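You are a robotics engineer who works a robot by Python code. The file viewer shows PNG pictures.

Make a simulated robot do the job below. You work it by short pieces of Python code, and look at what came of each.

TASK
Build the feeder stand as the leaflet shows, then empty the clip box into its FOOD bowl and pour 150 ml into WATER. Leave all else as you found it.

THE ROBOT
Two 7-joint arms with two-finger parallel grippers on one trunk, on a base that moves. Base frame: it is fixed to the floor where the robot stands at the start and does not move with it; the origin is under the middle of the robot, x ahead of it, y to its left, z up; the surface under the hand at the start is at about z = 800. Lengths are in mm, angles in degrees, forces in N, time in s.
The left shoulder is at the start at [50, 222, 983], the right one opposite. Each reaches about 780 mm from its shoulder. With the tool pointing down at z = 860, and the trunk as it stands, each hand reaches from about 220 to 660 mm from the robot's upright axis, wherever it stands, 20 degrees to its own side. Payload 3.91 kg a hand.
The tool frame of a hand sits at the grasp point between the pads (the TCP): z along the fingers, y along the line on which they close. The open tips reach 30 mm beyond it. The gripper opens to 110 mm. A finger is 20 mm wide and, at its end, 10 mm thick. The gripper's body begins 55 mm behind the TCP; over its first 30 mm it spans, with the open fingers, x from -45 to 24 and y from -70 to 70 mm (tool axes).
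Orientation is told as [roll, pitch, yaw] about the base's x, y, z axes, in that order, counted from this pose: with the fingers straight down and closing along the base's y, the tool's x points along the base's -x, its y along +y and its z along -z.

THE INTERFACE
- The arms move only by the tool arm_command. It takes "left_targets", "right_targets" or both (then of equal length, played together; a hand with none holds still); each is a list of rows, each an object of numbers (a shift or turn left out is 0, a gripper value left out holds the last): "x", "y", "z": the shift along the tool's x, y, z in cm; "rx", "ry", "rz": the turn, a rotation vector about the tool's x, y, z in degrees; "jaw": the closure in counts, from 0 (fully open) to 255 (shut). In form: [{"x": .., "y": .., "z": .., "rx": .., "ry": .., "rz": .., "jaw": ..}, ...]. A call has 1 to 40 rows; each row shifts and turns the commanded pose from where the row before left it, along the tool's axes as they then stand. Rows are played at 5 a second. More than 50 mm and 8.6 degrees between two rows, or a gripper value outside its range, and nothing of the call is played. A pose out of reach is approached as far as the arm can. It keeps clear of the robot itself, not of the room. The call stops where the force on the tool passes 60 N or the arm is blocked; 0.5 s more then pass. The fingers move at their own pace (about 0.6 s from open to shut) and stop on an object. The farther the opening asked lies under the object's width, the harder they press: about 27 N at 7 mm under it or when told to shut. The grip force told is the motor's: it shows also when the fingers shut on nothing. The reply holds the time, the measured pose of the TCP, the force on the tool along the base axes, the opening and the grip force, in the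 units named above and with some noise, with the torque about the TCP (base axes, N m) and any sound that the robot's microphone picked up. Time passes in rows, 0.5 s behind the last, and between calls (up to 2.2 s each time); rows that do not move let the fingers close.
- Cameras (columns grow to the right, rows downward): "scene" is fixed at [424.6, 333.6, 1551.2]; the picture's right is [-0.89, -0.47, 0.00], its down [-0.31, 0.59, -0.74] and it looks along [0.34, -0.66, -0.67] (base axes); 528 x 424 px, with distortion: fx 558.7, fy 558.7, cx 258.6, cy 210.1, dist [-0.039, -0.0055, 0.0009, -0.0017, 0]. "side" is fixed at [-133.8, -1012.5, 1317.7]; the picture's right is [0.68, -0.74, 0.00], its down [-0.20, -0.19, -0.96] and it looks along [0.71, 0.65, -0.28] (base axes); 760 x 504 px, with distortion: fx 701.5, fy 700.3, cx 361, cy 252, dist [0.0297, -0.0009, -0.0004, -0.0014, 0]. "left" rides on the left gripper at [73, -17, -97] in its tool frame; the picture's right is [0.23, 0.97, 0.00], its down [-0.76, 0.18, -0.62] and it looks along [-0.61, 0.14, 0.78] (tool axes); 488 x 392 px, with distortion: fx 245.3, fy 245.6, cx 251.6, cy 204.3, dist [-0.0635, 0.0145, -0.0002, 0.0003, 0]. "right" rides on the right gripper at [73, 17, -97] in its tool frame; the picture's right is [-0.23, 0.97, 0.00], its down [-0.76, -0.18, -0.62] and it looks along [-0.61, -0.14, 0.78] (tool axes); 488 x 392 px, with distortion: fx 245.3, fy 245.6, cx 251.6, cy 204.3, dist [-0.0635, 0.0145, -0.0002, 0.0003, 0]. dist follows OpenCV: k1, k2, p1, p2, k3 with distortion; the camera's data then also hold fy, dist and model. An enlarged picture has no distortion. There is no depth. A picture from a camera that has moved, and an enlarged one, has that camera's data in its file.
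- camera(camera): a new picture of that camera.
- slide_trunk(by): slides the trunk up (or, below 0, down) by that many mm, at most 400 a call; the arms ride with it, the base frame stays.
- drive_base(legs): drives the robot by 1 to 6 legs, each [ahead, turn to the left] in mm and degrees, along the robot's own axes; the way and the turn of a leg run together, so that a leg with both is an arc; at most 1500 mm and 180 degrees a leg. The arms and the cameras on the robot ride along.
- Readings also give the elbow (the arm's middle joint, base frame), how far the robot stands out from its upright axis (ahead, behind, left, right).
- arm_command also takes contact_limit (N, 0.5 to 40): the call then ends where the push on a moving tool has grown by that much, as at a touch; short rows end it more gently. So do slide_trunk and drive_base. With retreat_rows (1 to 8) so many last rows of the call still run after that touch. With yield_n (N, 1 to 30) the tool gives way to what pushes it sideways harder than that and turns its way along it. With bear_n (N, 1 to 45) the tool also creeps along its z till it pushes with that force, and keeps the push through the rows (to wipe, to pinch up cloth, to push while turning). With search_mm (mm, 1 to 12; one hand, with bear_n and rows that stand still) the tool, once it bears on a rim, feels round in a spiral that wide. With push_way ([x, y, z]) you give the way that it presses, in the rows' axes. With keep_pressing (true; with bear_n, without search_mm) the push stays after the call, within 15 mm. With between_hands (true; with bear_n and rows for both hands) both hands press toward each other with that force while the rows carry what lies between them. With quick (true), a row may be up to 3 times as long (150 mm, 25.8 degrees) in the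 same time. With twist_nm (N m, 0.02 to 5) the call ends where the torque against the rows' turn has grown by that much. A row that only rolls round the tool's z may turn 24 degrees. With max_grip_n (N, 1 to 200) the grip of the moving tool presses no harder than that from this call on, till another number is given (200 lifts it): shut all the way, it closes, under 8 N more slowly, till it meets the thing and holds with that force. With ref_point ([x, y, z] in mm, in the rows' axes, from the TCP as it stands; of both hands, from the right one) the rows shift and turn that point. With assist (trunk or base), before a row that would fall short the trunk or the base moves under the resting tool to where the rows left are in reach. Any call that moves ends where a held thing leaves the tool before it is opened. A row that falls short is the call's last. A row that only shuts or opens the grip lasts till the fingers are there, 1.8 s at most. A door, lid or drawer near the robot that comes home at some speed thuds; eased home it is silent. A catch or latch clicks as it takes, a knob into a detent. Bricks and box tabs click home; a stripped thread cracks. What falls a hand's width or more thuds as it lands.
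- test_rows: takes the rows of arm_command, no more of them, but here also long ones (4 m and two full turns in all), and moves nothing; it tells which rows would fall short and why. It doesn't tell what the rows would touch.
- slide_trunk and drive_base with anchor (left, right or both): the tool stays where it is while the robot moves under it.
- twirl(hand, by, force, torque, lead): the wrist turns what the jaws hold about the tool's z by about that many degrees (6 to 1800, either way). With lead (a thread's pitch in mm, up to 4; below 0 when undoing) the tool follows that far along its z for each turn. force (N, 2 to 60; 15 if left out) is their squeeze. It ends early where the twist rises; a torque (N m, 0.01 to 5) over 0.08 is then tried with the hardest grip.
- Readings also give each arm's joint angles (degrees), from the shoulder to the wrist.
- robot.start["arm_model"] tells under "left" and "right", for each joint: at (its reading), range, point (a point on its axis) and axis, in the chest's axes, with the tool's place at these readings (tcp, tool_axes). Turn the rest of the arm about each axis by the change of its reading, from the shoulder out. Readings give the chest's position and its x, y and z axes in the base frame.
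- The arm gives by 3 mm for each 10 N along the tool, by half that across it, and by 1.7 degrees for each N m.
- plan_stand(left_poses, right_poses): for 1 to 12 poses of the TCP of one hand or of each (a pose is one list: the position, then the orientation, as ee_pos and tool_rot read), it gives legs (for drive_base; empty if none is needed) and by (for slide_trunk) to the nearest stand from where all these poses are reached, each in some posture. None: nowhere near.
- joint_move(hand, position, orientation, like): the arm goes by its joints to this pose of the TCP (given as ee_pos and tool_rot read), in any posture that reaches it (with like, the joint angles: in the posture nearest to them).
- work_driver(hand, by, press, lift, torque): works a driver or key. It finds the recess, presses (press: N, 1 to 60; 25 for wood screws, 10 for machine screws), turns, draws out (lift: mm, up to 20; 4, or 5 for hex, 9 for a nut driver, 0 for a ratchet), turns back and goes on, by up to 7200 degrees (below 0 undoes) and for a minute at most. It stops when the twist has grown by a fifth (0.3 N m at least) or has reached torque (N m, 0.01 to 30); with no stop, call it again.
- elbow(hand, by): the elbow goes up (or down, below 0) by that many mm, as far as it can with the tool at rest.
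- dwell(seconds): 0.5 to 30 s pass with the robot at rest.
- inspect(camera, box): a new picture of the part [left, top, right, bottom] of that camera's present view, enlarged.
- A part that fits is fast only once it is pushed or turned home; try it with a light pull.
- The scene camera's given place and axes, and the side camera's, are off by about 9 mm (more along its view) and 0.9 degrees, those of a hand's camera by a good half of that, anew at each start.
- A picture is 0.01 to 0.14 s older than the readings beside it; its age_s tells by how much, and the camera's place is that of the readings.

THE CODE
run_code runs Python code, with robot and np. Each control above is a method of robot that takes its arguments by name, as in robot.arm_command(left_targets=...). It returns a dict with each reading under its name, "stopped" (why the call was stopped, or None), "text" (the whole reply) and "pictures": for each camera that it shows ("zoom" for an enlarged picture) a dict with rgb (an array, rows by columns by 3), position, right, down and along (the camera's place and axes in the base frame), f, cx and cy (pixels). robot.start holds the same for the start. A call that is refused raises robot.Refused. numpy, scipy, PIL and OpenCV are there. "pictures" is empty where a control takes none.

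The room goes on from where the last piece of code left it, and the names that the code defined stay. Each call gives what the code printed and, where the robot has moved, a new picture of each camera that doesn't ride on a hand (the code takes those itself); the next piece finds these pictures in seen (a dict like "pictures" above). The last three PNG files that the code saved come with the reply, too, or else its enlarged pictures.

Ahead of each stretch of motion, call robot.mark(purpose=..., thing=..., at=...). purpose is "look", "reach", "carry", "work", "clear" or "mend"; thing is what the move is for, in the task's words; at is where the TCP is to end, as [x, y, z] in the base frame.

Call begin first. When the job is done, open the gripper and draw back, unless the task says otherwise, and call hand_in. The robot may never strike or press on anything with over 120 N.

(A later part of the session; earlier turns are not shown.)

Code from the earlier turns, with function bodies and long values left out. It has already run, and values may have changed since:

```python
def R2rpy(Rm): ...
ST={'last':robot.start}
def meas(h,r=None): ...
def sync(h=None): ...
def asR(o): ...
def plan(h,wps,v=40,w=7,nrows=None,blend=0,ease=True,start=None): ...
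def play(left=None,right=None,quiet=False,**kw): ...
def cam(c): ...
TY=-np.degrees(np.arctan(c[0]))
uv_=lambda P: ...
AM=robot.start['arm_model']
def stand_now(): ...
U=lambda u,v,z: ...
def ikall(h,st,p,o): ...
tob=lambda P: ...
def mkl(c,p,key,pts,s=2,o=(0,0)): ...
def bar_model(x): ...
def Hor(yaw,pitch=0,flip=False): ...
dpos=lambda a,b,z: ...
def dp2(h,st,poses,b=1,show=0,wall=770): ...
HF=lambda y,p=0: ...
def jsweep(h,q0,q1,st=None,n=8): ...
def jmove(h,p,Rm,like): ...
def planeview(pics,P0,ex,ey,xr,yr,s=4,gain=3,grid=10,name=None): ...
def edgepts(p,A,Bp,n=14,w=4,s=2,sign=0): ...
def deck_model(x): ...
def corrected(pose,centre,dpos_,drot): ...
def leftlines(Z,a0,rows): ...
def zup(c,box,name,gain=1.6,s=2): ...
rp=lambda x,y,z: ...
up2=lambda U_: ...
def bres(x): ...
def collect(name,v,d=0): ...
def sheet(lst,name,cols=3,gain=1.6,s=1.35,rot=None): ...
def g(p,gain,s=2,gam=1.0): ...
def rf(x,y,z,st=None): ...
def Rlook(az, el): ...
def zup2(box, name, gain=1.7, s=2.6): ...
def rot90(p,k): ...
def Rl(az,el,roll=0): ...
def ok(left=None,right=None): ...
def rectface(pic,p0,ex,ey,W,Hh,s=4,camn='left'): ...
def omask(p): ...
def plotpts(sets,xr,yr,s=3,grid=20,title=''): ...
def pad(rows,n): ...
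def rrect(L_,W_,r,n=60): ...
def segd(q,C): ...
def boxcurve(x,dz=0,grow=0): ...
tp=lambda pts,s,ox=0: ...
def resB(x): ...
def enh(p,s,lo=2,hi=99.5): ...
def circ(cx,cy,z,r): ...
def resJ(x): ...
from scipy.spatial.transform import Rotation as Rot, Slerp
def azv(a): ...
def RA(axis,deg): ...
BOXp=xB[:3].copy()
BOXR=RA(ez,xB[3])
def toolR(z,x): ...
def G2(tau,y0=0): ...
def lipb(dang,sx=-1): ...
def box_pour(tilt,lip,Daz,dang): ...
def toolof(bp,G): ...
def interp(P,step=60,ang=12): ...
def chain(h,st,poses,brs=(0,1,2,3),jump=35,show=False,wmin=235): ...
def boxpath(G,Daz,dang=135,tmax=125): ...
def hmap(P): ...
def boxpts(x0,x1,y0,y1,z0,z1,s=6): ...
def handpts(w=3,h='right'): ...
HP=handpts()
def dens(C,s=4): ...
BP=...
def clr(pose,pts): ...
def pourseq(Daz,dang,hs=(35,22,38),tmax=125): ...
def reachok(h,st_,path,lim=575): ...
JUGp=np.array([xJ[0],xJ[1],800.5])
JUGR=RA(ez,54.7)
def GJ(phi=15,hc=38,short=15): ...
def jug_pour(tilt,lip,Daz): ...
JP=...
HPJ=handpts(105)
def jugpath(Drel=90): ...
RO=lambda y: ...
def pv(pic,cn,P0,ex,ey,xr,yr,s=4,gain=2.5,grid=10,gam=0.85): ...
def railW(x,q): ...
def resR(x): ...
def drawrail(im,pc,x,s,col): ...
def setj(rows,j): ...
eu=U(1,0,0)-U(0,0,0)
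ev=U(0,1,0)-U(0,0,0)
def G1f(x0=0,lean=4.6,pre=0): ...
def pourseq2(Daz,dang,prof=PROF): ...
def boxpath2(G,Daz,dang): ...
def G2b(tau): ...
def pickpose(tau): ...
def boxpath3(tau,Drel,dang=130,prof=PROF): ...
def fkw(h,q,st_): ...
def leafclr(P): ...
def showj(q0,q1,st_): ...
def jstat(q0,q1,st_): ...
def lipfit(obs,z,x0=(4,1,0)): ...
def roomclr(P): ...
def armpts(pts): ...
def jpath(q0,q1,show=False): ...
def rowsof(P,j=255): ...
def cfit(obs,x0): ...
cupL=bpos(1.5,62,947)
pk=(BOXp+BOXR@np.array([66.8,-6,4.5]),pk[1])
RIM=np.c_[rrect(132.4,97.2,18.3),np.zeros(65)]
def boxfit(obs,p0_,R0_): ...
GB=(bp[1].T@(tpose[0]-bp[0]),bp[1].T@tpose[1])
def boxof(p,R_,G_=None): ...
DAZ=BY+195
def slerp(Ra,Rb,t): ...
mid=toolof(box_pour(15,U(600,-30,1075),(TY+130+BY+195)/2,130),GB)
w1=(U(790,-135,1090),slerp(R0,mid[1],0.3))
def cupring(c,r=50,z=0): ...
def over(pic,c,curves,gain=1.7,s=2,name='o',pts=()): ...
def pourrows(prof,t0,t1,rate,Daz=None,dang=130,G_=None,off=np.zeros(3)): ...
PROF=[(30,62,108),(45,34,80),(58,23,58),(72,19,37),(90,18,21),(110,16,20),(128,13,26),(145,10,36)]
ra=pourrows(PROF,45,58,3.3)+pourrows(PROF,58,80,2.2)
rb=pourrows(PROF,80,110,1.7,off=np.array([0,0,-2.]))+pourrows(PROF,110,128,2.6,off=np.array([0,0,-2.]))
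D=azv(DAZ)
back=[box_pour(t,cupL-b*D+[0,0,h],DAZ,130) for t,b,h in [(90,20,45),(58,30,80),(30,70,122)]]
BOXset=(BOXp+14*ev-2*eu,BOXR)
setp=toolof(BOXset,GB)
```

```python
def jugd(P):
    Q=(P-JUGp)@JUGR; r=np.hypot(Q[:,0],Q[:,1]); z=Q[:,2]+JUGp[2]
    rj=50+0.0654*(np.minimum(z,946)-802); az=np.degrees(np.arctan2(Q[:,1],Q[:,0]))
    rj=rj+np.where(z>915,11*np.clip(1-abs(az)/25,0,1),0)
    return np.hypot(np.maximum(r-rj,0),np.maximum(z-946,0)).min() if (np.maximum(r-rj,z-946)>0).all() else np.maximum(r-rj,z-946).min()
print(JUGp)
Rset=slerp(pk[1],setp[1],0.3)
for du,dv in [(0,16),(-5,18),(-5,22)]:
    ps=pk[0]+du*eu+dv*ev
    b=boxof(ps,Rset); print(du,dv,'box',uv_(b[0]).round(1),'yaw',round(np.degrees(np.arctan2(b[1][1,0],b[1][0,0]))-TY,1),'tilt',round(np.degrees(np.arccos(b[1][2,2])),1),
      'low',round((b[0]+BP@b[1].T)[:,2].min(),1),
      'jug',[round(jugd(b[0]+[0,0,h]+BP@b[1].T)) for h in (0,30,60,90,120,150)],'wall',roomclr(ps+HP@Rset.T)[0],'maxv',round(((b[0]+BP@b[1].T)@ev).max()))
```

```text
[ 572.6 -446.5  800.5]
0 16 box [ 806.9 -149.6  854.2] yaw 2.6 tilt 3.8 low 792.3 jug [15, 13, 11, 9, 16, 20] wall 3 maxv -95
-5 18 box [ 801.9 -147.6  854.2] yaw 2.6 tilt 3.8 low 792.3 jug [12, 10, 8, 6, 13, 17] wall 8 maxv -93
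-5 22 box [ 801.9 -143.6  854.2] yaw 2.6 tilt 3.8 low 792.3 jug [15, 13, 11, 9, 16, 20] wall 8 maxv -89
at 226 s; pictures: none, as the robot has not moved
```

```python
Rset=slerp(pk[1],setp[1],0.15); pset=pk[0]-4*eu+19*ev
wps=[(*toolof(b,GB),255) for b in back]+[(mid[0]+[0,0,5],mid[1],255),(w1[0],w1[1],255),(pset+[0,0,182],Rset,255),(pset+[0,0,22],Rset,255)]
rows=plan('right',wps,v=38,w=7.5,blend=1.1)
print(len(rows))
for p,R_,j in rows:
    b=boxof(p,R_); Pb=b[0]+BP@b[1].T; Ph=p+HP@R_.T
    print(uv_(p).round(), 'tilt',round(np.degrees(np.arccos(b[1][2,2]))), roomclr(Pb), roomclr(Ph), round(jugd(Pb)))
good=ok(right=rows)
```

```text
33
[ 459.  264. 1069.] tilt 124 [367, 204, 999, 45, 999] [456, 322, 999, 69, 999] 364
[ 475.  266. 1079.] tilt 116 [361, 194, 999, 40, 999] [441, 312, 999, 86, 999] 362
[ 490.  268. 1088.] tilt 109 [355, 187, 999, 39, 999] [426, 301, 999, 108, 999] 361
[ 506.  270. 1098.] tilt 101 [352, 182, 999, 38, 999] [413, 290, 999, 124, 999] 361
[ 522.  272. 1107.] tilt 94 [347, 180, 999, 41, 999] [399, 280, 999, 130, 999] 361
[ 538.  274. 1114.] tilt 86 [338, 177, 999, 44, 999] [382, 268, 999, 138, 999] 361
[ 556.  276. 1119.] tilt 79 [326, 175, 999, 39, 999] [353, 256, 999, 151, 999] 361
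[ 573.  279. 1124.] tilt 72 [308, 174, 999, 27, 999] [325, 243, 999, 163, 999] 361
[ 590.  281. 1128.] tilt 64 [292, 173, 999, 26, 999] [296, 231, 999, 164, 999] 361
[ 609.  283. 1131.] tilt 57 [275, 164, 999, 23, 999] [268, 214, 999, 165, 999] 360
[ 630.  286. 1132.] tilt 49 [257, 148, 999, 19, 999] [238, 180, 999, 106, 999] 360
[ 652.  289. 1132.] tilt 42 [240, 126, 999, 19, 999] [207, 146, 999, 108, 999] 360
[ 672.  288. 1132.] tilt 34 [224, 107, 999, 25, 999] [176, 113, 999, 165, 999] 357
[ 686.  271. 1132.] tilt 29 [215, 95, 999, 30, 999] [157, 93, 999, 189, 999] 340
[ 694.  239. 1130.] tilt 27 [210, 89, 999, 30, 999] [148, 86, 999, 295, 999] 310
[ 699.  202. 1128.] tilt 26 [208, 84, 999, 30, 999] [142, 81, 999, 293, 999] 277
[ 705.  164. 1125.] tilt 24 [206, 80, 999, 35, 999] [136, 76, 999, 291, 999] 244
[ 711.  127. 1123.] tilt 22 [204, 76, 999, 41, 999] [131, 73, 999, 290, 999] 213
[ 716.   89. 1121.] tilt 20 [202, 72, 999, 48, 999] [125, 69, 999, 288, 999] 184
[ 722.   52. 1119.] tilt 18 [200, 69, 999, 60, 999] [120, 66, 999, 286, 999] 157
[ 728.   15. 1116.] tilt 16 [198, 64, 999, 78, 999] [115, 61, 999, 284, 999] 133
[ 738.  -21. 1112.] tilt 14 [192, 56, 999, 113, 999] [108, 47, 335, 280, 999] 112
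[ 752.  -55. 1106.] tilt 12 [183, 46, 999, 219, 999] [101, 37, 236, 275, 999] 93
[ 768.  -89. 1099.] tilt 11 [170, 35, 77, 215, 999] [93, 40, 185, 269, 999] 79
[ 787. -119. 1091.] tilt 9 [155, 39, 67, 209, 999] [83, 999, 166, 261, 999] 68
[ 812. -137. 1077.] tilt 7 [131, 999, 55, 199, 999] [62, 999, 153, 248, 999] 56
[ 843. -144. 1059.] tilt 6 [102, 999, 39, 184, 999] [35, 999, 999, 231, 999] 40
[ 863. -148. 1034.] tilt 5 [83, 999, 15, 161, 999] [18, 999, 999, 205, 999] 22
[ 871. -149. 1000.] tilt 5 [76, 999, 18, 128, 999] [10, 999, 999, 172, 999] 18
[ 871. -149.  963.] tilt 5 [76, 999, -19, 90, 999] [10, 999, 999, 134, 999] 8
[ 871. -149.  925.] tilt 5 [76, 999, -57, 52, 999] [10, 999, 999, 96, 999] 11
[ 871. -149.  896.] tilt 5 [76, 999, -86, 23, 999] [10, 999, 999, 67, 999] 12
[ 871. -149.  885.] tilt 5 [76, 999, -97, 12, 999] [10, 999, 999, 56, 999] 13
every row is in reach
at 226 s; pictures: scene, side
```

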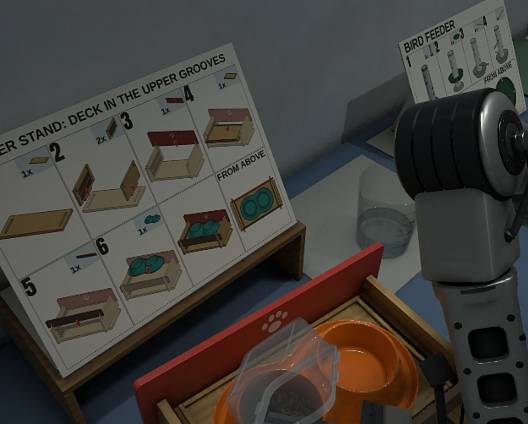

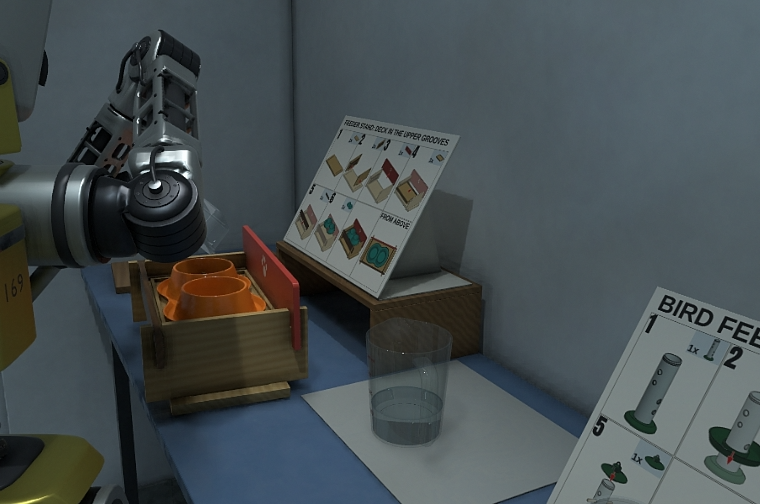

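```python
wps=[(*toolof(b,GB),255) for b in back]+[(mid[0]+[0,0,5],mid[1],255),(w1[0],w1[1],255),(pset+[0,0,190]-3*eu,Rset,255),(pset+[0,0,160],Rset,255)]
rows=plan('right',wps,v=38,w=7.5,blend=1.0)
rd=plan('right',[(pset+[0,0,18],Rset,255)],v=30,start=rows[-1][:2])
if ok(right=rows+rd):
    robot.mark(purpose='carry',thing='clip box',at=[float(x) for x in pset])
    r=play(right=rows)
    p1,R1=meas('right'); print(uv_(p1).round(1),uv_(rows[-1][0]).round(1))
    z1=robot.inspect(camera='scene',box=[200,300,430,424])['pictures']['zoom']; over(z1,'scene',[],name='o1')
    bm=boxof(p1,R1)
    z2=robot.inspect(camera='side',box=[340,190,600,460])['pictures']['zoom']; over(z2,'side',[(bm[0]+RIM@bm[1].T,(0,255,0))],name='o3',s=2)
```

```text
every row is in reach
  resync right err 4.3 0.6
t 232.1 stopped: None base [126.6, -139.4, 45.2] chest z 1127.9
  right [774.4, -430.8, 1025.3] [0.4, -45.6, 71.5] F [-0.2, -0.1, -0.2] T [-0.01, -0.05, -0.01] w 11.4 21.3 
     q [121.8, 113.2, -93.6, 66.9, 112.0, -93.4, -67.3] elb [459.7, -519.9, 1075.5]
   right joints allow a turn about the tool's z of : [250.0, -100.0]
   stops so far : 1
[ 873.  -152.1 1025.3] [ 870.7 -149.5 1022.9]
at 232 s; pictures: scene, side, o1.png, o3.png
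```

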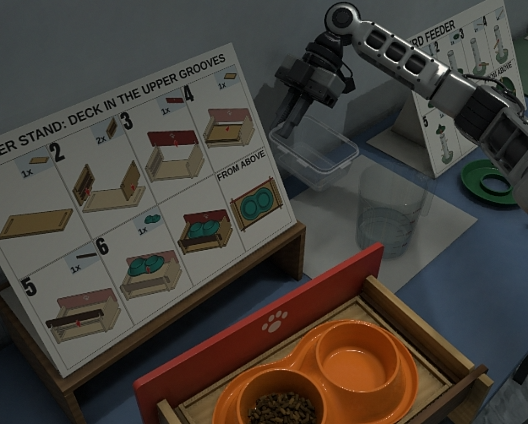

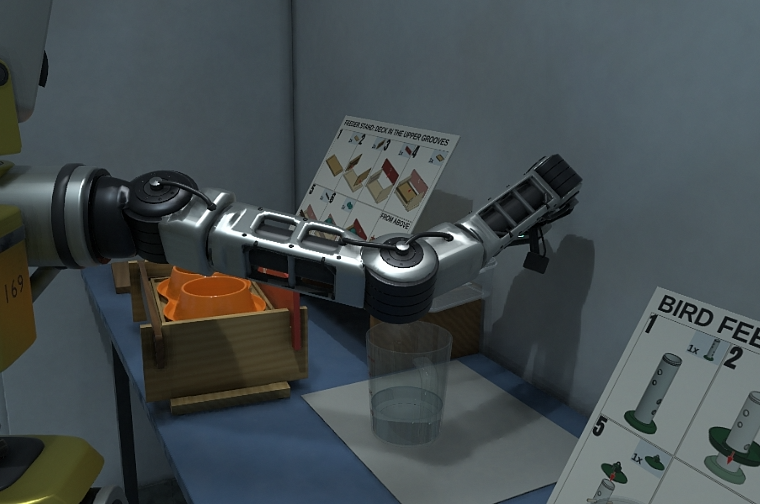

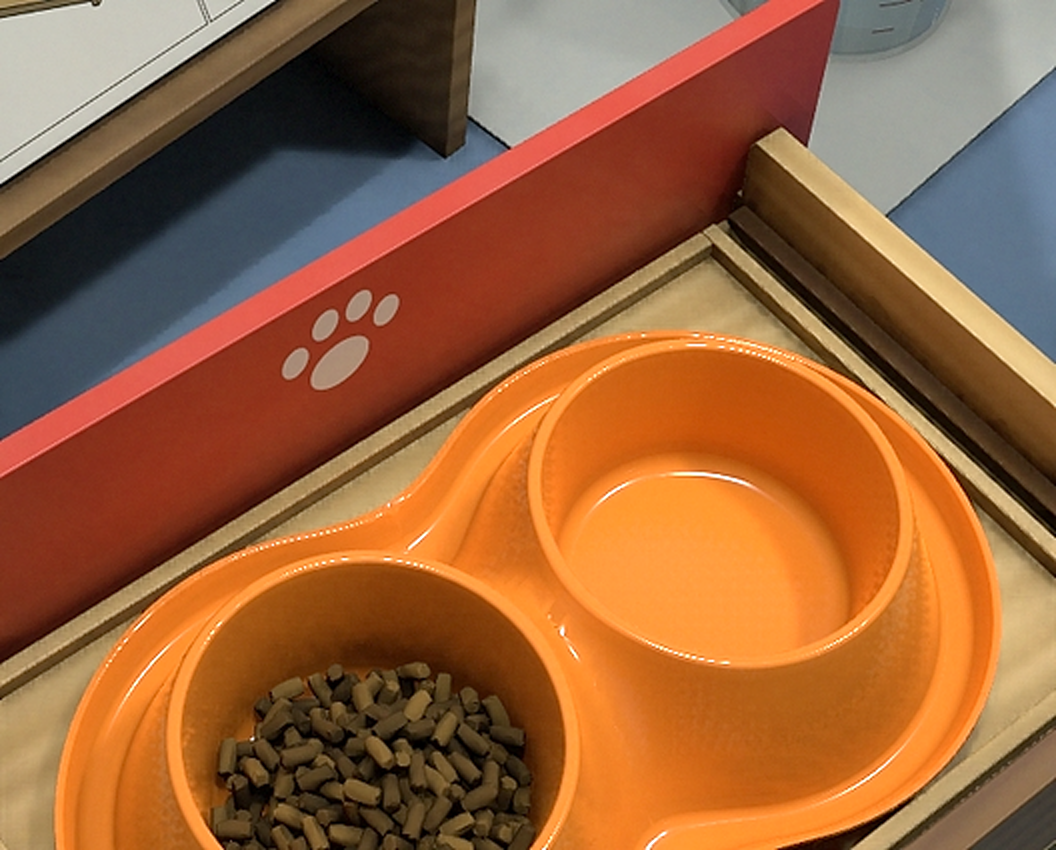

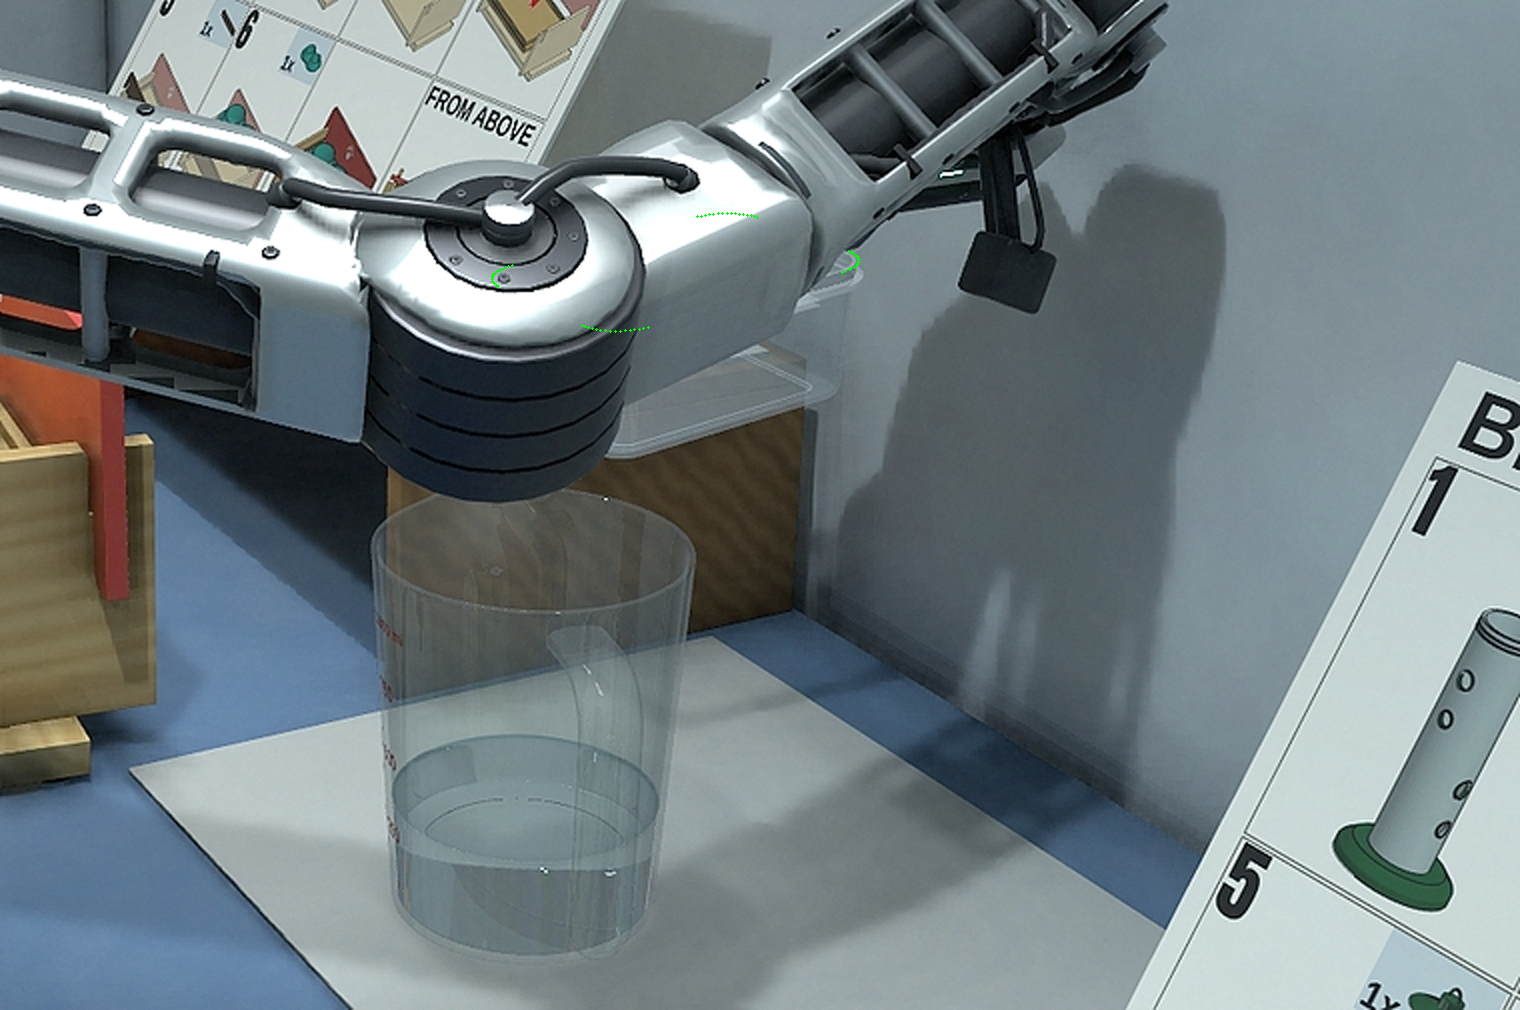

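```python
st=stand_now(); print(st)
qn=np.array(ST['last']['right_joint angles'])
def follow(h,q0,poses,st_):
    q=np.array(q0,float); out=[]
    for p,R_ in poses:
        for it in range(30):
            pc,Rc,pts=fkw(h,q,st_); e=np.r_[(p-pc)/200,Rot.from_matrix(R_@Rc.T).as_rotvec()]
            if np.linalg.norm(e)<1e-4: break
            J=np.zeros((6,7))
            for k in range(7):
                dq=q.copy(); dq[k]+=0.05; p2,R2,_=fkw(h,dq,st_); J[:,k]=np.r_[(p2-pc)/200,Rot.from_matrix(R2@Rc.T).as_rotvec()]/np.radians(0.05)
            q=q+np.degrees(J.T@np.linalg.solve(J@J.T+1e-4*np.eye(6),e))*min(1,0.15/np.linalg.norm(e))
        out.append((q.copy(),fkw(h,q,st_)[2]))
    return out
for q,pts in follow('right',qn,[(pset+[0,0,h],Rset) for h in (160,120,80,40,0)],st):
    E=uv_(pts[3]); W=uv_(pts[5]); seg=[pts[3]+(pts[5]-pts[3])*t for t in np.linspace(0,1,20)]
    print(q.round(),'elb',E.round(),'wr',W.round(),'jug gap of axis',round(jugd(np.array(seg))))
```

```text
[125.2, -140.3, 45.2, 1127.9]
[122. 114. -94.  67. 112. -93. -67.] elb [ 603. -340. 1074.] wr [ 875. -286. 1155.] jug gap of axis 147
[ 123.  116. -101.   67.  114.  -88.  -71.] elb [ 597. -344. 1064.] wr [ 875. -286. 1115.] jug gap of axis 136
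[ 125.  117. -109.   66.  115.  -84.  -75.] elb [ 593. -344. 1054.] wr [ 875. -286. 1075.] jug gap of axis 120
[ 128.  118. -117.   64.  117.  -80.  -80.] elb [ 592. -342. 1045.] wr [ 875. -286. 1035.] jug gap of axis 99
[ 133.  118. -126.   60.  118.  -77.  -85.] elb [ 593. -336. 1034.] wr [ 875. -286.  995.] jug gap of axis 75
at 232 s; pictures: none, as the robot has not moved
```

```python
rd=plan('right',[(pset+[0,0,22],Rset,255)],v=28)
rs=plan('right',[(pset,Rset,255)],v=4,ease=False,start=rd[-1][:2])
if ok(right=rd+rs):
    r=play(right=rd)
    q=np.array(r['right_joint angles']); pts=fkw('right',q,stand_now())[2]
    gap=jugd(np.array([pts[3]+(pts[5]-pts[3])*t for t in np.linspace(0,1,20)])); p1,R1=meas('right')
    print('gap',round(gap),uv_(p1).round(1))
    if gap>72 and not r['stopped']:
        sync('right'); rs=plan('right',[(pset+[0,0,0.5],Rset,255)],v=4,ease=False)
        r=play(right=rs,contact_limit=5)
        p1,R1=meas('right'); print(uv_(p1).round(1),uv_(pset).round(1))
    z2=robot.inspect(camera='side',box=[340,250,560,460])['pictures']['zoom']; over(z2,'side',[],name='o3',s=2)
    pr=cam('right'); over(pr,'right',[],gain=1.6,name='o2')
```

```text
every row is in reach
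t 233.7 stopped: None base [126.6, -139.4, 45.2] chest z 1130.8
  right [771.1, -426.0, 884.0] [1.7, -46.2, 70.6] F [0.5, 0.1, 0.1] T [0.0, -0.04, -0.01] w 11.4 21.1 
     q [131.7, 118.6, -121.9, 62.9, 116.7, -78.9, -82.0] elb [445.3, -517.6, 1038.1]
   right joints allow a turn about the tool's z of : [270.0, -90.0]
   stops so far : 1
gap 86 [ 868.3 -148.6  884. ]
  resync right err 7.5 0.2
t 235.5 stopped: stopped in row 6 (right hand): the force on the tool changed by as much as was asked; the commanded pose now lies on the row's line, as far along as the tool got base [126.5, -139.4, 45.2] chest z 1130.7
  right [772.0, -424.9, 870.3] [1.4, -45.9, 70.8] F [0.5, -0.4, 0.7] T [0.04, 0.08, -0.01] w 11.2 21.3 
     q [133.3, 118.3, -125.1, 61.3, 117.1, -77.6, -83.8] elb [449.3, -511.6, 1034.9]
   right joints allow a turn about the tool's z of : [270.0, -90.0]
   stops so far : 1
   stopped in row 6 (right hand) : the force on the tool changed by as much as was asked; the commanded pose now lies on the row's line, as far along as the tool got
[ 868.8 -147.3  870.3] [ 870.7 -149.5  862.9]
at 236 s; pictures: scene, side, o3.png, o2.png
```

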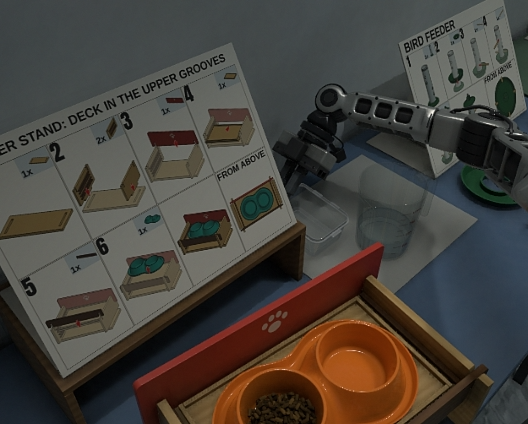

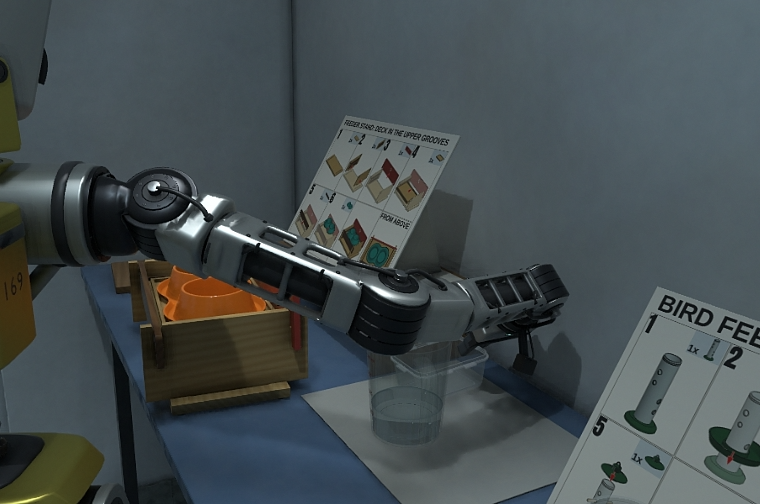

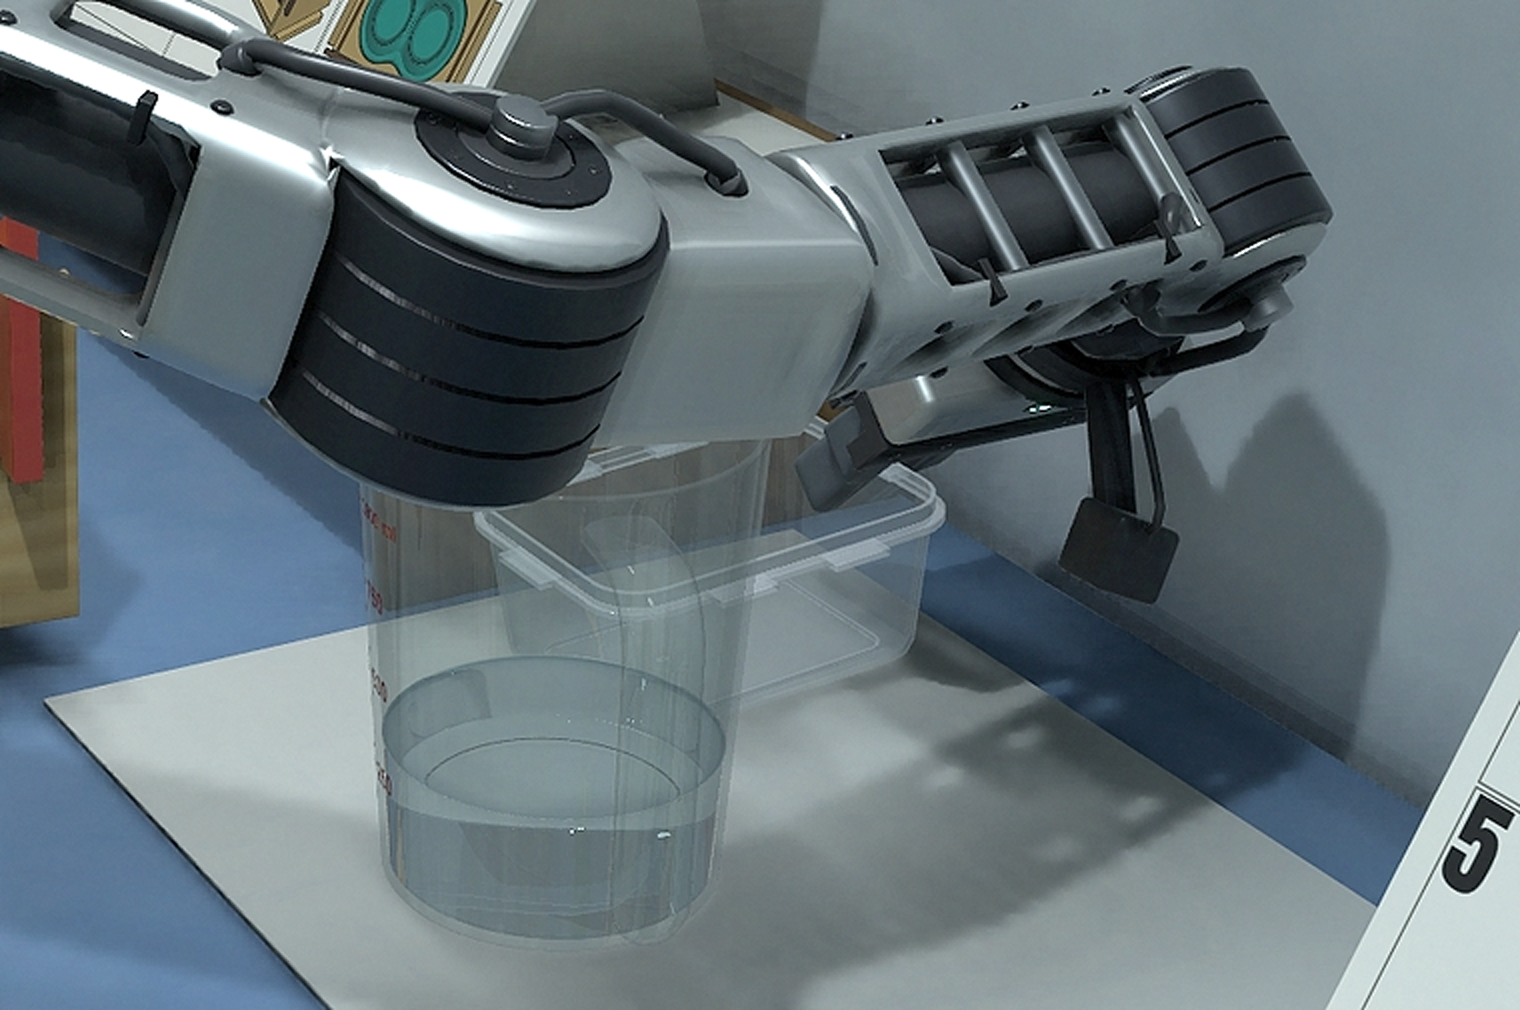

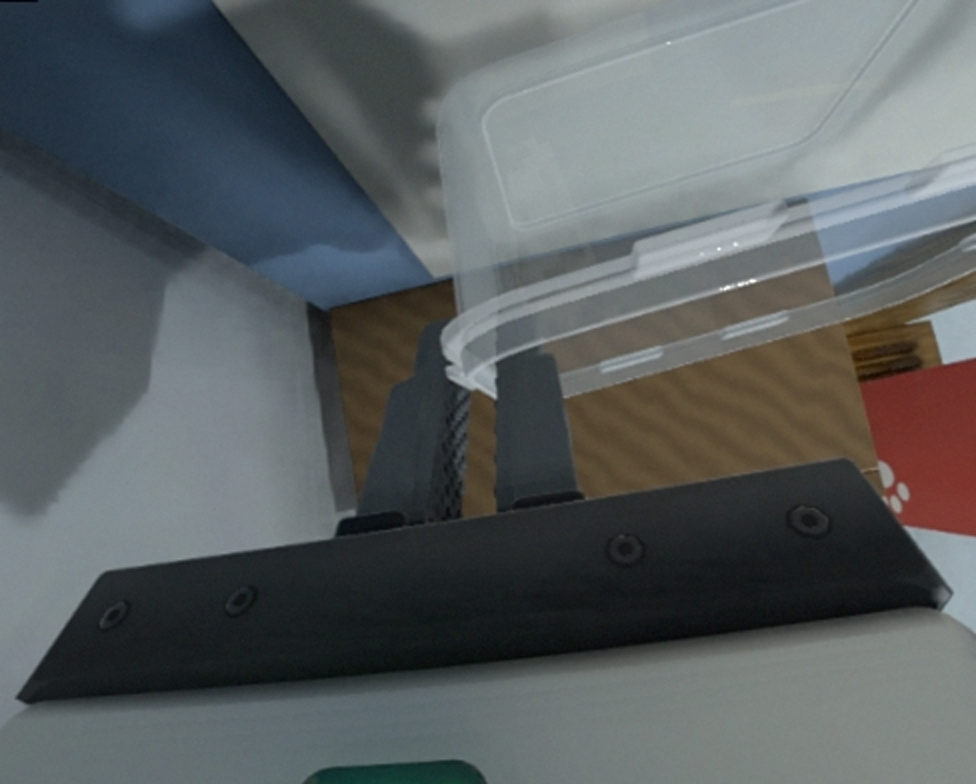

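```python
st=stand_now()
def after(st_,ahead,turn,z=None):
    th=np.radians(turn); ch=ahead*(np.sinc(th/2/np.pi)); a=np.radians(st_[2])+th/2
    return [st_[0]+ch*np.cos(a),st_[1]+ch*np.sin(a),st_[2]+turn,z or st_[3]]
JPATH=jugpath(); print(len(JPATH))
import time; t0=time.time()
for ahead in (-220,-280,-340,-400):
    for turn in (0,-15,-30,-45):
        s_=after(st,ahead,turn); sc,qs=chain('right',s_,JPATH)
        u_=uv_(np.array([s_[0],s_[1],0]))
        print(ahead,turn,u_[:2].round(),round(s_[2]-TY),round(sc,1), None if qs is None else (np.round(qs[0]),np.round(qs[-1])))
print(time.time()-t0)
```

```text
15
-220 0 [  69. -291.] 64 -40 None
-220 -15 [  44. -276.] 49 1.5 (array([  95.,   35., -145.,  113.,   39., -111.,  -20.]), array([ 122.,  -10., -145.,   97.,   89., -113., -104.]))
-220 -30 [  22. -257.] 34 4.3 (array([ 12.,   9., -24., 101., 122.,  83.,  69.]), array([ 36., -16., -44.,  86.,  99., 109., -20.]))
-220 -45 [   4. -235.] 19 3.1 (array([ 29.,   9., -45.,  87., 133.,  84.,  77.]), array([ 46., -20., -58.,  75., 117., 110., -11.]))
-280 0 [  43. -345.] 64 -3.2 (array([  96.,   45., -147.,  113.,   44., -113.,  -17.]), array([ 118.,    3., -148.,   94.,   88., -118., -104.]))
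-280 -15 [  12. -326.] 49 7.3 (array([ 10.,   7., -11., 100., 117.,  84.,  69.]), array([ 37., -16., -27.,  81.,  90., 105., -19.]))
-280 -30 [ -16. -302.] 34 5.2 (array([ 24.,   8., -29.,  86., 125.,  83.,  74.]), array([ 49., -16., -46.,  67., 112., 110., -10.]))
-280 -45 [ -39. -275.] 19 2.2 (array([ 40.,   4., -49.,  69., 137.,  80.,  83.]), array([ 70., -21., -79.,  53., 156., 113.,  10.]))
-340 0 [  17. -399.] 64 9.6 (array([  8.,   5.,   2., 100., 112.,  85.,  69.]), array([ 41., -12., -14.,  77.,  85., 105., -18.]))
-340 -15 [ -21. -376.] 49 7.8 (array([ 21.,   5., -12.,  86., 117.,  82.,  72.]), array([ 51., -14., -30.,  61., 103., 107.,  -9.]))
-340 -30 [ -55. -348.] 34 5.2 (array([ 38.,   7., -38.,  68., 133.,  83.,  83.]), array([ 69., -18., -66.,  40., 146., 110.,   9.]))
-340 -45 [ -83. -314.] 19 -99 None
-400 0 [  -9. -453.] 64 9.8 (array([ 20.,   5.,   0.,  86., 112.,  84.,  72.]), array([ 53., -13., -10.,  54.,  89., 103.,  -6.]))
-400 -15 [ -54. -426.] 49 7.9 (array([ 34.,   5., -17.,  67., 120.,  82.,  79.]), array([ 75., -15., -66.,  23., 153., 107.,  15.]))
-400 -30 [ -93. -393.] 34 -99 None
-400 -45 [-126. -353.] 19 -99 None
0.38701391220092773
at 236 s; pictures: none, as the robot has not moved
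```

```python
print(np.array(AM['right']['range']).T)
res=[]
for Drel in (90,105,120):
    JP_=jugpath(Drel)
    print(Drel,'hand clr',[int(clr(b,HPJ)) for b in JP_[-7:]],'jug clr',[int(clr(boxof(*b,GJ()),JP)) for b in JP_[-7:]])
    for z in (1060,1095,1130,1170):
        for ahead in (-260,-300,-340,-380):
            for turn in (0,-10,-20,-30,-40):
                s_=after(st,ahead,turn,z); sc,qs=chain('right',s_,JP_)
                if qs is not None: res.append((round(sc,1),Drel,z,ahead,turn,np.round(qs[0]),np.round(qs[2]),np.round(qs[-1])))
res.sort(key=lambda x:-x[0])
for x in res[:25]: print(*x)
```

```text
[[ -66.  -23. -147.    2. -164. -115. -172.]
 [ 170.  147.  147.  144.  164.  115.  172.]]
90 hand clr [60, 49, 38, 30, 23, 17, 21] jug clr [122, 83, 65, 49, 44, 41, 42]
105 hand clr [58, 46, 35, 26, 23, 21, 23] jug clr [83, 65, 55, 44, 41, 38, 42]
120 hand clr [176, 59, 42, 28, 21, 19, 24] jug clr [97, -12, -23, -29, -29, -26, -12]
26.0 120 1130 -340 -30 [ 38.   7. -38.  68. -47. -84. -98.] [ 50.  11. -47.  45. -37. -71. -86.] [  98.    4. -121.   70.   21.  -86. -143.]
25.7 120 1095 -340 -30 [  38.    6.  -33.   73.  -49.  -84. -105.] [ 52.  15. -51.  53. -30. -76. -90.] [ 102.    5. -119.   72.   23.  -86. -146.]
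25.5 120 1130 -380 -20 [  35.    6.  -24.   67.  -55.  -83. -100.] [ 45.  13. -32.  46. -45. -72. -89.] [  95.   10. -117.   67.   18.  -88. -146.]
25.5 120 1170 -380 -20 [ 37.   9. -34.  60. -49. -83. -90.] [ 59.  17. -84.  34.  -5. -74. -67.] [  88.   10. -114.   64.   12.  -88. -146.]
25.2 120 1095 -380 -20 [  36.    7.  -24.   72.  -54.  -85. -105.] [ 50.  21. -46.  54. -30. -80. -89.] [ 101.   10. -121.   69.   24.  -88. -147.]
25.2 120 1170 -380 -10 [ 24.   5. -10.  73. 115.  81.  81.] [ 31.  14. -11.  57. 122.  71.  89.] [ 48.  13. -43.  76. 134.  86.  -4.]
25.0 120 1095 -260 -40 [  31.    6.  -38.   86.  -49.  -84. -109.] [ 52.  19. -63.  68. -23. -81. -88.] [ 108.    2. -122.   88.   25.  -90. -140.]
24.0 120 1170 -340 -10 [ 16.   6.  -9.  85. 115.  82.  78.] [ 24.  23. -21.  70. 133.  80.  90.] [ 42.  17. -43.  89. 134.  91.  -7.]
23.7 120 1130 -260 -40 [  31.    8.  -43.   81.  -47.  -84. -102.] [ 43.  13. -50.  61. -36. -73. -91.] [ 101.    3. -120.   86.   19.  -91. -140.]
23.7 120 1170 -260 -40 [ 32.   9. -48.  75. -45. -83. -93.] [ 43.  10. -51.  52. -40. -69. -84.] [  96.    1. -123.   83.   16.  -91. -137.]
23.5 120 1130 -300 -40 [ 44.   9. -56.  69. -35. -86. -92.] [ 59.  10. -75.  44. -17. -71. -78.] [  93.    1. -112.   74.   12.  -86. -149.]
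23.4 120 1095 -300 -40 [  41.    6.  -46.   74.  -41.  -85. -102.] [ 55.  11. -60.  52. -26. -73. -88.] [ 100.    1. -114.   75.   18.  -85. -149.]
23.3 120 1170 -380 0 [ 15.   4.   1.  85. 111.  82.  78.] [ 20.  26. -14.  72. 133.  84.  91.] [ 39.  18. -33.  87. 129.  91.  -9.]
23.1 120 1060 -300 -40 [  41.    5.  -41.   78.  -43.  -86. -109.] [ 61.  15. -69.  58. -16. -78. -88.] [ 106.    1. -116.   76.   24.  -84. -149.]
22.9 120 1170 -340 -30 [ 40.   9. -48.  60. -41. -84. -87.] [ 60.  10. -88.  31.  -6. -69. -67.] [  86.    6. -110.   67.    6.  -87. -148.]
22.2 120 1170 -300 -30 [ 30.  10. -38.  74. -49. -84. -94.] [ 38.  12. -36.  53. -47. -69. -87.] [  96.    7. -124.   81.   18.  -93. -137.]
22.2 120 1170 -340 -20 [ 26.   8. -24.  73. 123.  82.  83.] [ 33.  10. -17.  55. 121.  68.  89.] [ 48.   9. -48.  78. 135.  83.  -5.]
22.0 120 1130 -300 -30 [  29.    9.  -33.   81.  -51.  -85. -103.] [ 41.  18. -45.  62. -36. -77. -90.] [ 101.    8. -122.   83.   21.  -93. -140.]
22.0 120 1170 -300 -20 [ 17.   8. -19.  85. 119.  82.  79.] [ 27.  20. -28.  69. 133.  77.  90.] [ 38.   8. -40.  90. 128.  83. -13.]
21.8 120 1170 -260 -20 [ 10.  10. -19.  94. 119.  83.  77.] [ 15.   4.   0.  80. 114.  62.  76.] [ 38.  17. -49. 101. 133.  93. -10.]
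21.2 120 1170 -300 -10 [  8.   7.  -8.  94. 115.  83.  77.] [ 14.   3.  11.  81. 110.  62.  76.] [ 34.  17. -39.  99. 129.  92. -12.]
21.1 120 1060 -380 -30 [  48.    4.  -36.   63.  -44.  -84. -104.] [ 68.  12. -77.  37.  -7. -73. -82.] [ 104.   -2. -122.   57.   30.  -76. -151.]
21.0 120 1170 -300 -40 [ 45.   8. -62.  61. -33. -83. -84.] [  65.    3. -106.   29.    5.  -65.  -63.] [  89.   -0. -115.   70.    9.  -85. -145.]
20.9 105 1170 -380 0 [ 15.   4.   1.  85. 111.  82.  78.] [ 20.  26. -14.  72. 133.  84.  91.] [ 38.  -2. -18.  77. 103.  93. -12.]
20.8 120 1095 -340 -20 [  27.    6.  -19.   85.  -58.  -85. -111.] [  32.    1.    1.   70.  -67.  -64. -111.] [ 107.   13. -126.   83.   28.  -93. -140.]
at 236 s; pictures: none, as the robot has not moved
```

```python
res=[]
for Drel in (95,105,110):
    JP_=jugpath(Drel)
    print(Drel,'hand clr',[int(clr(b,HPJ)) for b in JP_[-7:]],'jug clr',[int(clr(boxof(*b,GJ()),JP)) for b in JP_[-7:]])
    for br in (0,1):
        res=[]
        for z in (1095,1130,1170):
            for ahead in (-260,-300,-340,-380,-420):
                for turn in (10,0,-10,-20,-30,-40):
                    s_=after(st,ahead,turn,z); sc,qs=chain('right',s_,JP_,brs=(br,))
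                    if qs is not None: res.append((round(sc,1),Drel,z,ahead,turn,np.round(qs[0]),np.round(qs[2]),np.round(qs[-1])))
        res.sort(key=lambda x:-x[0])
        for x in res[:4]+[y for y in res if y[2]==1130][:3]: print('  br',br,*x)
```

```text
95 hand clr [176, 63, 44, 29, 23, 17, 23] jug clr [167, 118, 71, 49, 44, 41, 42]
  br 0 12.0 95 1170 -420 -10 [ 34.   8. -20.  59. -57. -83. -92.] [ 58.  24. -81.  37.  -4. -78. -66.] [  86.  -11. -132.   27.   45. -102. -146.]
  br 0 11.5 95 1130 -420 -10 [  33.    7.  -15.   67.  -60.  -84. -100.] [ 58.  30. -75.  49.  -6. -84. -72.] [  93.   -9. -135.   34.   50. -103. -146.]
  br 0 10.7 95 1095 -380 -20 [  36.    7.  -24.   72.  -54.  -85. -105.] [ 58.  26. -67.  54. -14. -83. -81.] [ 101.  -12. -132.   45.   50. -104. -146.]
  br 0 10.5 95 1170 -380 -20 [ 42.  15. -48.  60. -37. -89. -84.] [  68.   16. -116.   34.   21.  -72.  -57.] [  87.  -12. -123.   37.   34. -104. -145.]
  br 0 11.5 95 1130 -420 -10 [  33.    7.  -15.   67.  -60.  -84. -100.] [ 58.  30. -75.  49.  -6. -84. -72.] [  93.   -9. -135.   34.   50. -103. -146.]
  br 0 10.4 95 1130 -380 -20 [  35.    6.  -24.   67.  -55.  -83. -100.] [ 60.  23. -79.  46.  -7. -80. -72.] [  95.  -12. -130.   42.   45. -105. -145.]
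  br 0 8.0 95 1130 -340 -30 [ 38.   7. -38.  68. -47. -84. -98.] [ 56.  15. -67.  45. -20. -74. -79.] [  95.  -15. -124.   49.   39. -106. -144.]
  br 1 14.3 95 1170 -420 10 [ 14.   3.  10.  85. 107.  83.  78.] [ 16.  31. -10.  74. 137.  90.  94.] [45. -9. -2. 63. 85. 98. -6.]
  br 1 14.0 95 1130 -420 10 [ 16.   3.  10.  91. 107.  85.  71.] [ 23.  -1.  33.  81. 100.  62.  70.] [ 47.  -6.  -6.  66.  89. 101. -12.]
  br 1 14.0 95 1170 -380 10 [  7.   1.  11.  95. 107.  83.  76.] [ 14.  -1.  32.  84. 102.  62.  75.] [ 36.  -9.  -4.  77.  84.  99. -12.]
  br 1 13.8 95 1170 -420 0 [ 23.   5.  -0.  73. 111.  82.  81.] [ 28.  17.  -4.  59. 122.  75.  89.] [ 53.  -8. -18.  49. 101. 101.   1.]
  br 1 14.0 95 1130 -420 10 [ 16.   3.  10.  91. 107.  85.  71.] [ 23.  -1.  33.  81. 100.  62.  70.] [ 47.  -6.  -6.  66.  89. 101. -12.]
  br 1 13.5 95 1130 -380 10 [  8.   2.  11. 101. 108.  85.  68.] [ 15.  -1.  31.  91. 105.  64.  67.] [ 40.  -9.  -4.  80.  83.  98. -19.]
  br 1 13.4 95 1130 -420 0 [ 24.   5.  -0.  80. 112.  84.  74.] [31. -0. 25. 67. 97. 60. 75.] [ 55.  -8. -17.  53. 100. 102.  -5.]
105 hand clr [58, 46, 35, 26, 23, 21, 23] jug clr [83, 65, 55, 44, 41, 38, 42]
  br 0 16.6 105 1130 -380 -20 [  35.    6.  -24.   67.  -55.  -83. -100.] [ 60.  23. -79.  46.  -7. -80. -72.] [  99.   -4. -129.   56.   40.  -98. -141.]
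  br 0 16.6 105 1170 -380 -20 [ 42.  15. -48.  60. -37. -89. -84.] [  68.   16. -116.   34.   21.  -72.  -57.] [  92.   -4. -127.   53.   34.  -98. -140.]
  br 0 16.0 105 1095 -380 -20 [  36.    7.  -24.   72.  -54.  -85. -105.] [ 58.  26. -67.  54. -14. -83. -81.] [ 103.   -3. -128.   59.   41.  -99. -144.]
  br 0 15.8 105 1130 -340 -30 [ 38.   7. -38.  68. -47. -84. -98.] [ 56.  15. -67.  45. -20. -74. -79.] [  98.   -7. -124.   61.   34.  -99. -142.]
  br 0 16.6 105 1130 -380 -20 [  35.    6.  -24.   67.  -55.  -83. -100.] [ 60.  23. -79.  46.  -7. -80. -72.] [  99.   -4. -129.   56.   40.  -98. -141.]
  br 0 15.8 105 1130 -340 -30 [ 38.   7. -38.  68. -47. -84. -98.] [ 56.  15. -67.  45. -20. -74. -79.] [  98.   -7. -124.   61.   34.  -99. -142.]
  br 0 15.6 105 1130 -420 -10 [  33.    7.  -15.   67.  -60.  -84. -100.] [ 58.  30. -75.  49.  -6. -84. -72.] [  98.    1. -130.   52.   41.  -99. -142.]
  br 1 21.7 105 1170 -420 0 [ 23.   5.  -0.  73. 111.  82.  81.] [ 28.  17.  -4.  59. 122.  75.  89.] [ 47.  -1. -21.  62. 108.  93.  -5.]
  br 1 21.6 105 1170 -420 10 [ 14.   3.  10.  85. 107.  83.  78.] [ 16.  31. -10.  74. 137.  90.  94.] [ 39.  -1.  -9.  75.  98.  92. -11.]
  br 1 20.9 105 1170 -380 0 [ 15.   4.   1.  85. 111.  82.  78.] [ 20.  26. -14.  72. 133.  84.  91.] [ 38.  -2. -18.  77. 103.  93. -12.]
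  br 1 20.8 105 1170 -420 -10 [ 34.   8. -20.  59. 123.  83.  88.] [ 44.  14. -23.  37. 128.  70.  98.] [ 58.  -2. -42.  48. 127.  94.   5.]
  br 1 20.2 105 1130 -420 0 [ 24.   5.  -0.  80. 112.  84.  74.] [31. -0. 25. 67. 97. 60. 75.] [ 49.  -1. -21.  66. 108.  94. -11.]
  br 1 19.9 105 1130 -420 -10 [ 33.   7. -15.  67. 120.  84.  80.] [ 41.  13. -13.  49. 123.  72.  87.] [ 59.  -3. -37.  52. 123.  94.  -2.]
  br 1 19.5 105 1130 -380 -10 [ 25.   5. -10.  80. 116.  83.  74.] [ 31.   2.  11.  65. 106.  62.  75.] [ 49.  -3. -30.  69. 113.  94. -11.]
110 hand clr [176, 58, 40, 26, 21, 21, 24] jug clr [113, 6, -4, -11, -10, -5, 8]
  br 0 20.1 110 1095 -340 -30 [  38.    6.  -33.   73.  -49.  -84. -105.] [ 60.  19. -71.  53. -14. -79. -81.] [ 103.   -3. -123.   67.   33.  -95. -144.]
  br 0 19.9 110 1170 -380 -20 [ 42.  15. -48.  60. -37. -89. -84.] [  68.   16. -116.   34.   21.  -72.  -57.] [  93.   -0. -127.   58.   31.  -95. -139.]
  br 0 19.3 110 1095 -420 -20 [ 45.   5. -29.  57. -50. -83. -99.] [ 69.  15. -90.  30.   4. -73. -73.] [  96.   -4. -120.   44.   29.  -88. -153.]
  br 0 19.3 110 1130 -340 -30 [ 38.   7. -38.  68. -47. -84. -98.] [ 56.  15. -67.  45. -20. -74. -79.] [  99.   -4. -124.   65.   31.  -95. -141.]
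  br 0 19.3 110 1130 -340 -30 [ 38.   7. -38.  68. -47. -84. -98.] [ 56.  15. -67.  45. -20. -74. -79.] [  99.   -4. -124.   65.   31.  -95. -141.]
  br 0 19.2 110 1130 -380 -20 [  35.    6.  -24.   67.  -55.  -83. -100.] [ 60.  23. -79.  46.  -7. -80. -72.] [  98.    1. -125.   61.   33.  -96. -142.]
  br 0 18.0 110 1130 -300 -40 [ 44.   9. -56.  69. -35. -86. -92.] [ 61.  10. -80.  44. -13. -72. -76.] [  93.   -5. -112.   69.   17.  -97. -148.]
  br 1 24.9 110 1170 -420 0 [ 23.   5.  -0.  73. 111.  82.  81.] [ 28.  17.  -4.  59. 122.  75.  89.] [ 45.   3. -25.  67. 114.  90.  -6.]
  br 1 24.5 110 1170 -380 -10 [ 24.   5. -10.  73. 115.  81.  81.] [ 31.  14. -11.  57. 122.  71.  89.] [ 45.   2. -34.  70. 119.  90.  -6.]
  br 1 24.2 110 1130 -420 -10 [ 33.   7. -15.  67. 120.  84.  80.] [ 41.  13. -13.  49. 123.  72.  87.] [ 58.   2. -41.  57. 129.  91.  -3.]
  br 1 24.2 110 1170 -420 -10 [ 34.   8. -20.  59. 123.  83.  88.] [ 43.  11. -14.  37. 119.  68.  97.] [ 56.   1. -42.  54. 128.  89.   2.]
  br 1 24.2 110 1130 -420 -10 [ 33.   7. -15.  67. 120.  84.  80.] [ 41.  13. -13.  49. 123.  72.  87.] [ 58.   2. -41.  57. 129.  91.  -3.]
  br 1 22.4 110 1130 -380 -20 [ 35.   6. -24.  67. 125.  83.  80.] [ 42.   6. -13.  46. 119.  66.  86.] [ 61.   1. -53.  61. 138.  93.  -1.]
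  br 1 20.8 110 1130 -380 -10 [ 25.   5. -10.  80. 116.  83.  74.] [ 31.   2.  11.  65. 106.  62.  75.] [ 50.   4. -37.  73. 124.  94. -10.]
at 236 s; pictures: none, as the robot has not moved
```

```python
DREL=100
JP_=jugpath(DREL)
for ahead,turn,z in [(-400,0,1130),(-400,-5,1130),(-420,0,1130),(-400,-10,1130),(-400,0,1165)]:
    s_=after(st,ahead,turn,z); sc,qs=chain('right',s_,JP_,brs=(1,)); print(ahead,turn,z,round(sc,1),np.round(qs[0]),np.round(qs[-1]))
st2=after(st,-410,-4,1130); print('stand',uv_(np.array([st2[0],st2[1],0])).round(),st2[2]-TY)
g0=toolof((JUGp,JUGR),GJ()); print('grasp',uv_(g0[0]).round(1),np.round(R2rpy(g0[1]),1))
p1,R1=meas('right'); qn=np.array(ST['last']['right_joint angles'])
pa=p1-50*R1[:,2]; 
Rdown=asR([0,-10,105])
wd=[(pa,R1),(pa+[0,0,110]-10*eu,R1),(U(780,-140,1090),slerp(R1,Rdown,0.4)),(U(715,20,1120),Rdown)]
F=follow('right',qn,interp([(p1,R1)]+wd,40,8),st)
for q,pts in F[::2]+[F[-1]]: print(q.round(),uv_(pts[3]).round())
qw=F[-1][0]
def armgap(q,st_):
    p,R_,pts=fkw('right',q,st_); return roomclr(np.vstack([p+HPJ@R_.T,armpts(pts)])),p,R_,pts
for back_,dz in [(110,0),(110,60),(130,120),(130,180)]:
    ph=g0[0]-back_*g0[1][:,2]+[0,0,dz]
    Q,mar,E=ikall('right',st2,ph,R2rpy(g0[1]))
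    i=np.argmax(mar[1]); q1=Q[1,i]
    print(back_,dz,'target',uv_(ph).round(),q1.round(),mar[1,i].round(),'elb',uv_(E[i]).round())
    Ps=[armgap(qw+(q1-qw)*s,st2) for s in np.linspace(0,1,21)]
    p=np.array([x[1] for x in Ps]); d=p[-1]-p[0]; t=np.clip((p-p[0])@d/(d@d),0,1); dev=np.linalg.norm(p-p[0]-t[:,None]*d,axis=1).max()
    print('   clr',np.min([x[0] for x in Ps],0),'dev',round(dev),'sink',round(min(p[0,2],p[-1,2])-p[:,2].min()))
```

```text
-400 0 1130 16.7 [ 20.   5.   0.  86. 112.  85.  72.] [ 47.  -5. -18.  68. 101.  98. -13.]
-400 -5 1130 16.6 [ 24.   4.  -3.  80. 112.  82.  74.] [ 51.  -6. -24.  62. 106.  98.  -9.]
-420 0 1130 17.2 [ 24.   5.  -0.  80. 112.  84.  74.] [ 52.  -6. -17.  60. 101.  96.  -9.]
-400 -10 1130 15.8 [ 29.   5. -10.  74. 116.  82.  76.] [ 57.  -6. -34.  55. 116.  99.  -4.]
-400 0 1165 17.4 [ 19.   5.   0.  80. 111.  82.  79.] [ 45.  -5. -19.  65. 101.  97.  -7.]
stand [ -26. -456.    0.] 60.40709322263348
grasp [ 673.7 -229.2  842.4] [  0.   75.  144.7]
[ 133.  119. -125.   62.  117.  -77.  -84.] [ 592. -337. 1035.]
[ 127.  119. -114.   60.  116.  -85.  -84.] [ 587. -347. 1047.]
[121. 118. -99.  66. 114. -91. -75.] [ 585. -355. 1065.]
[116. 118. -86.  76. 111. -98. -66.] [ 583. -361. 1079.]
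[ 112.  116.  -75.   91.  109. -108.  -57.] [ 590. -358. 1093.]
[ 109.  107.  -74.   97.  108. -109.  -50.] [ 620. -327. 1114.]
[ 108.   94.  -74.   99.  106. -113.  -44.] [ 654. -274. 1136.]
[ 107.   86.  -74.   98.  105. -116.  -41.] [ 668. -239. 1148.]
110 0 target [ 572. -200.  871.] [ 25.   6.  -9.  80. 115.  88.  75.] 27.0 elb [ 287. -411.  869.]
   clr [300 141 -22  -9 362] dev 390 sink 0
110 60 target [ 572. -200.  931.] [ 28.   3.  -5.  88. 112.  89.  64.] 26.0 elb [ 281. -393.  876.]
   clr [317 186  42  21 365] dev 401 sink 0
130 120 target [ 553. -194.  996.] [ 33.  -2.  -3.  94. 108.  91.  52.] 21.0 elb [ 270. -362.  890.]
   clr [338 254 999  35 371] dev 407 sink 0
130 180 target [ 553. -194. 1056.] [ 40.  -2.  -3.  96. 108.  94.  44.] 21.0 elb [ 282. -337.  913.]
   clr [338 376 999  58 376] dev 397 sink 0
at 236 s; pictures: none, as the robot has not moved
```

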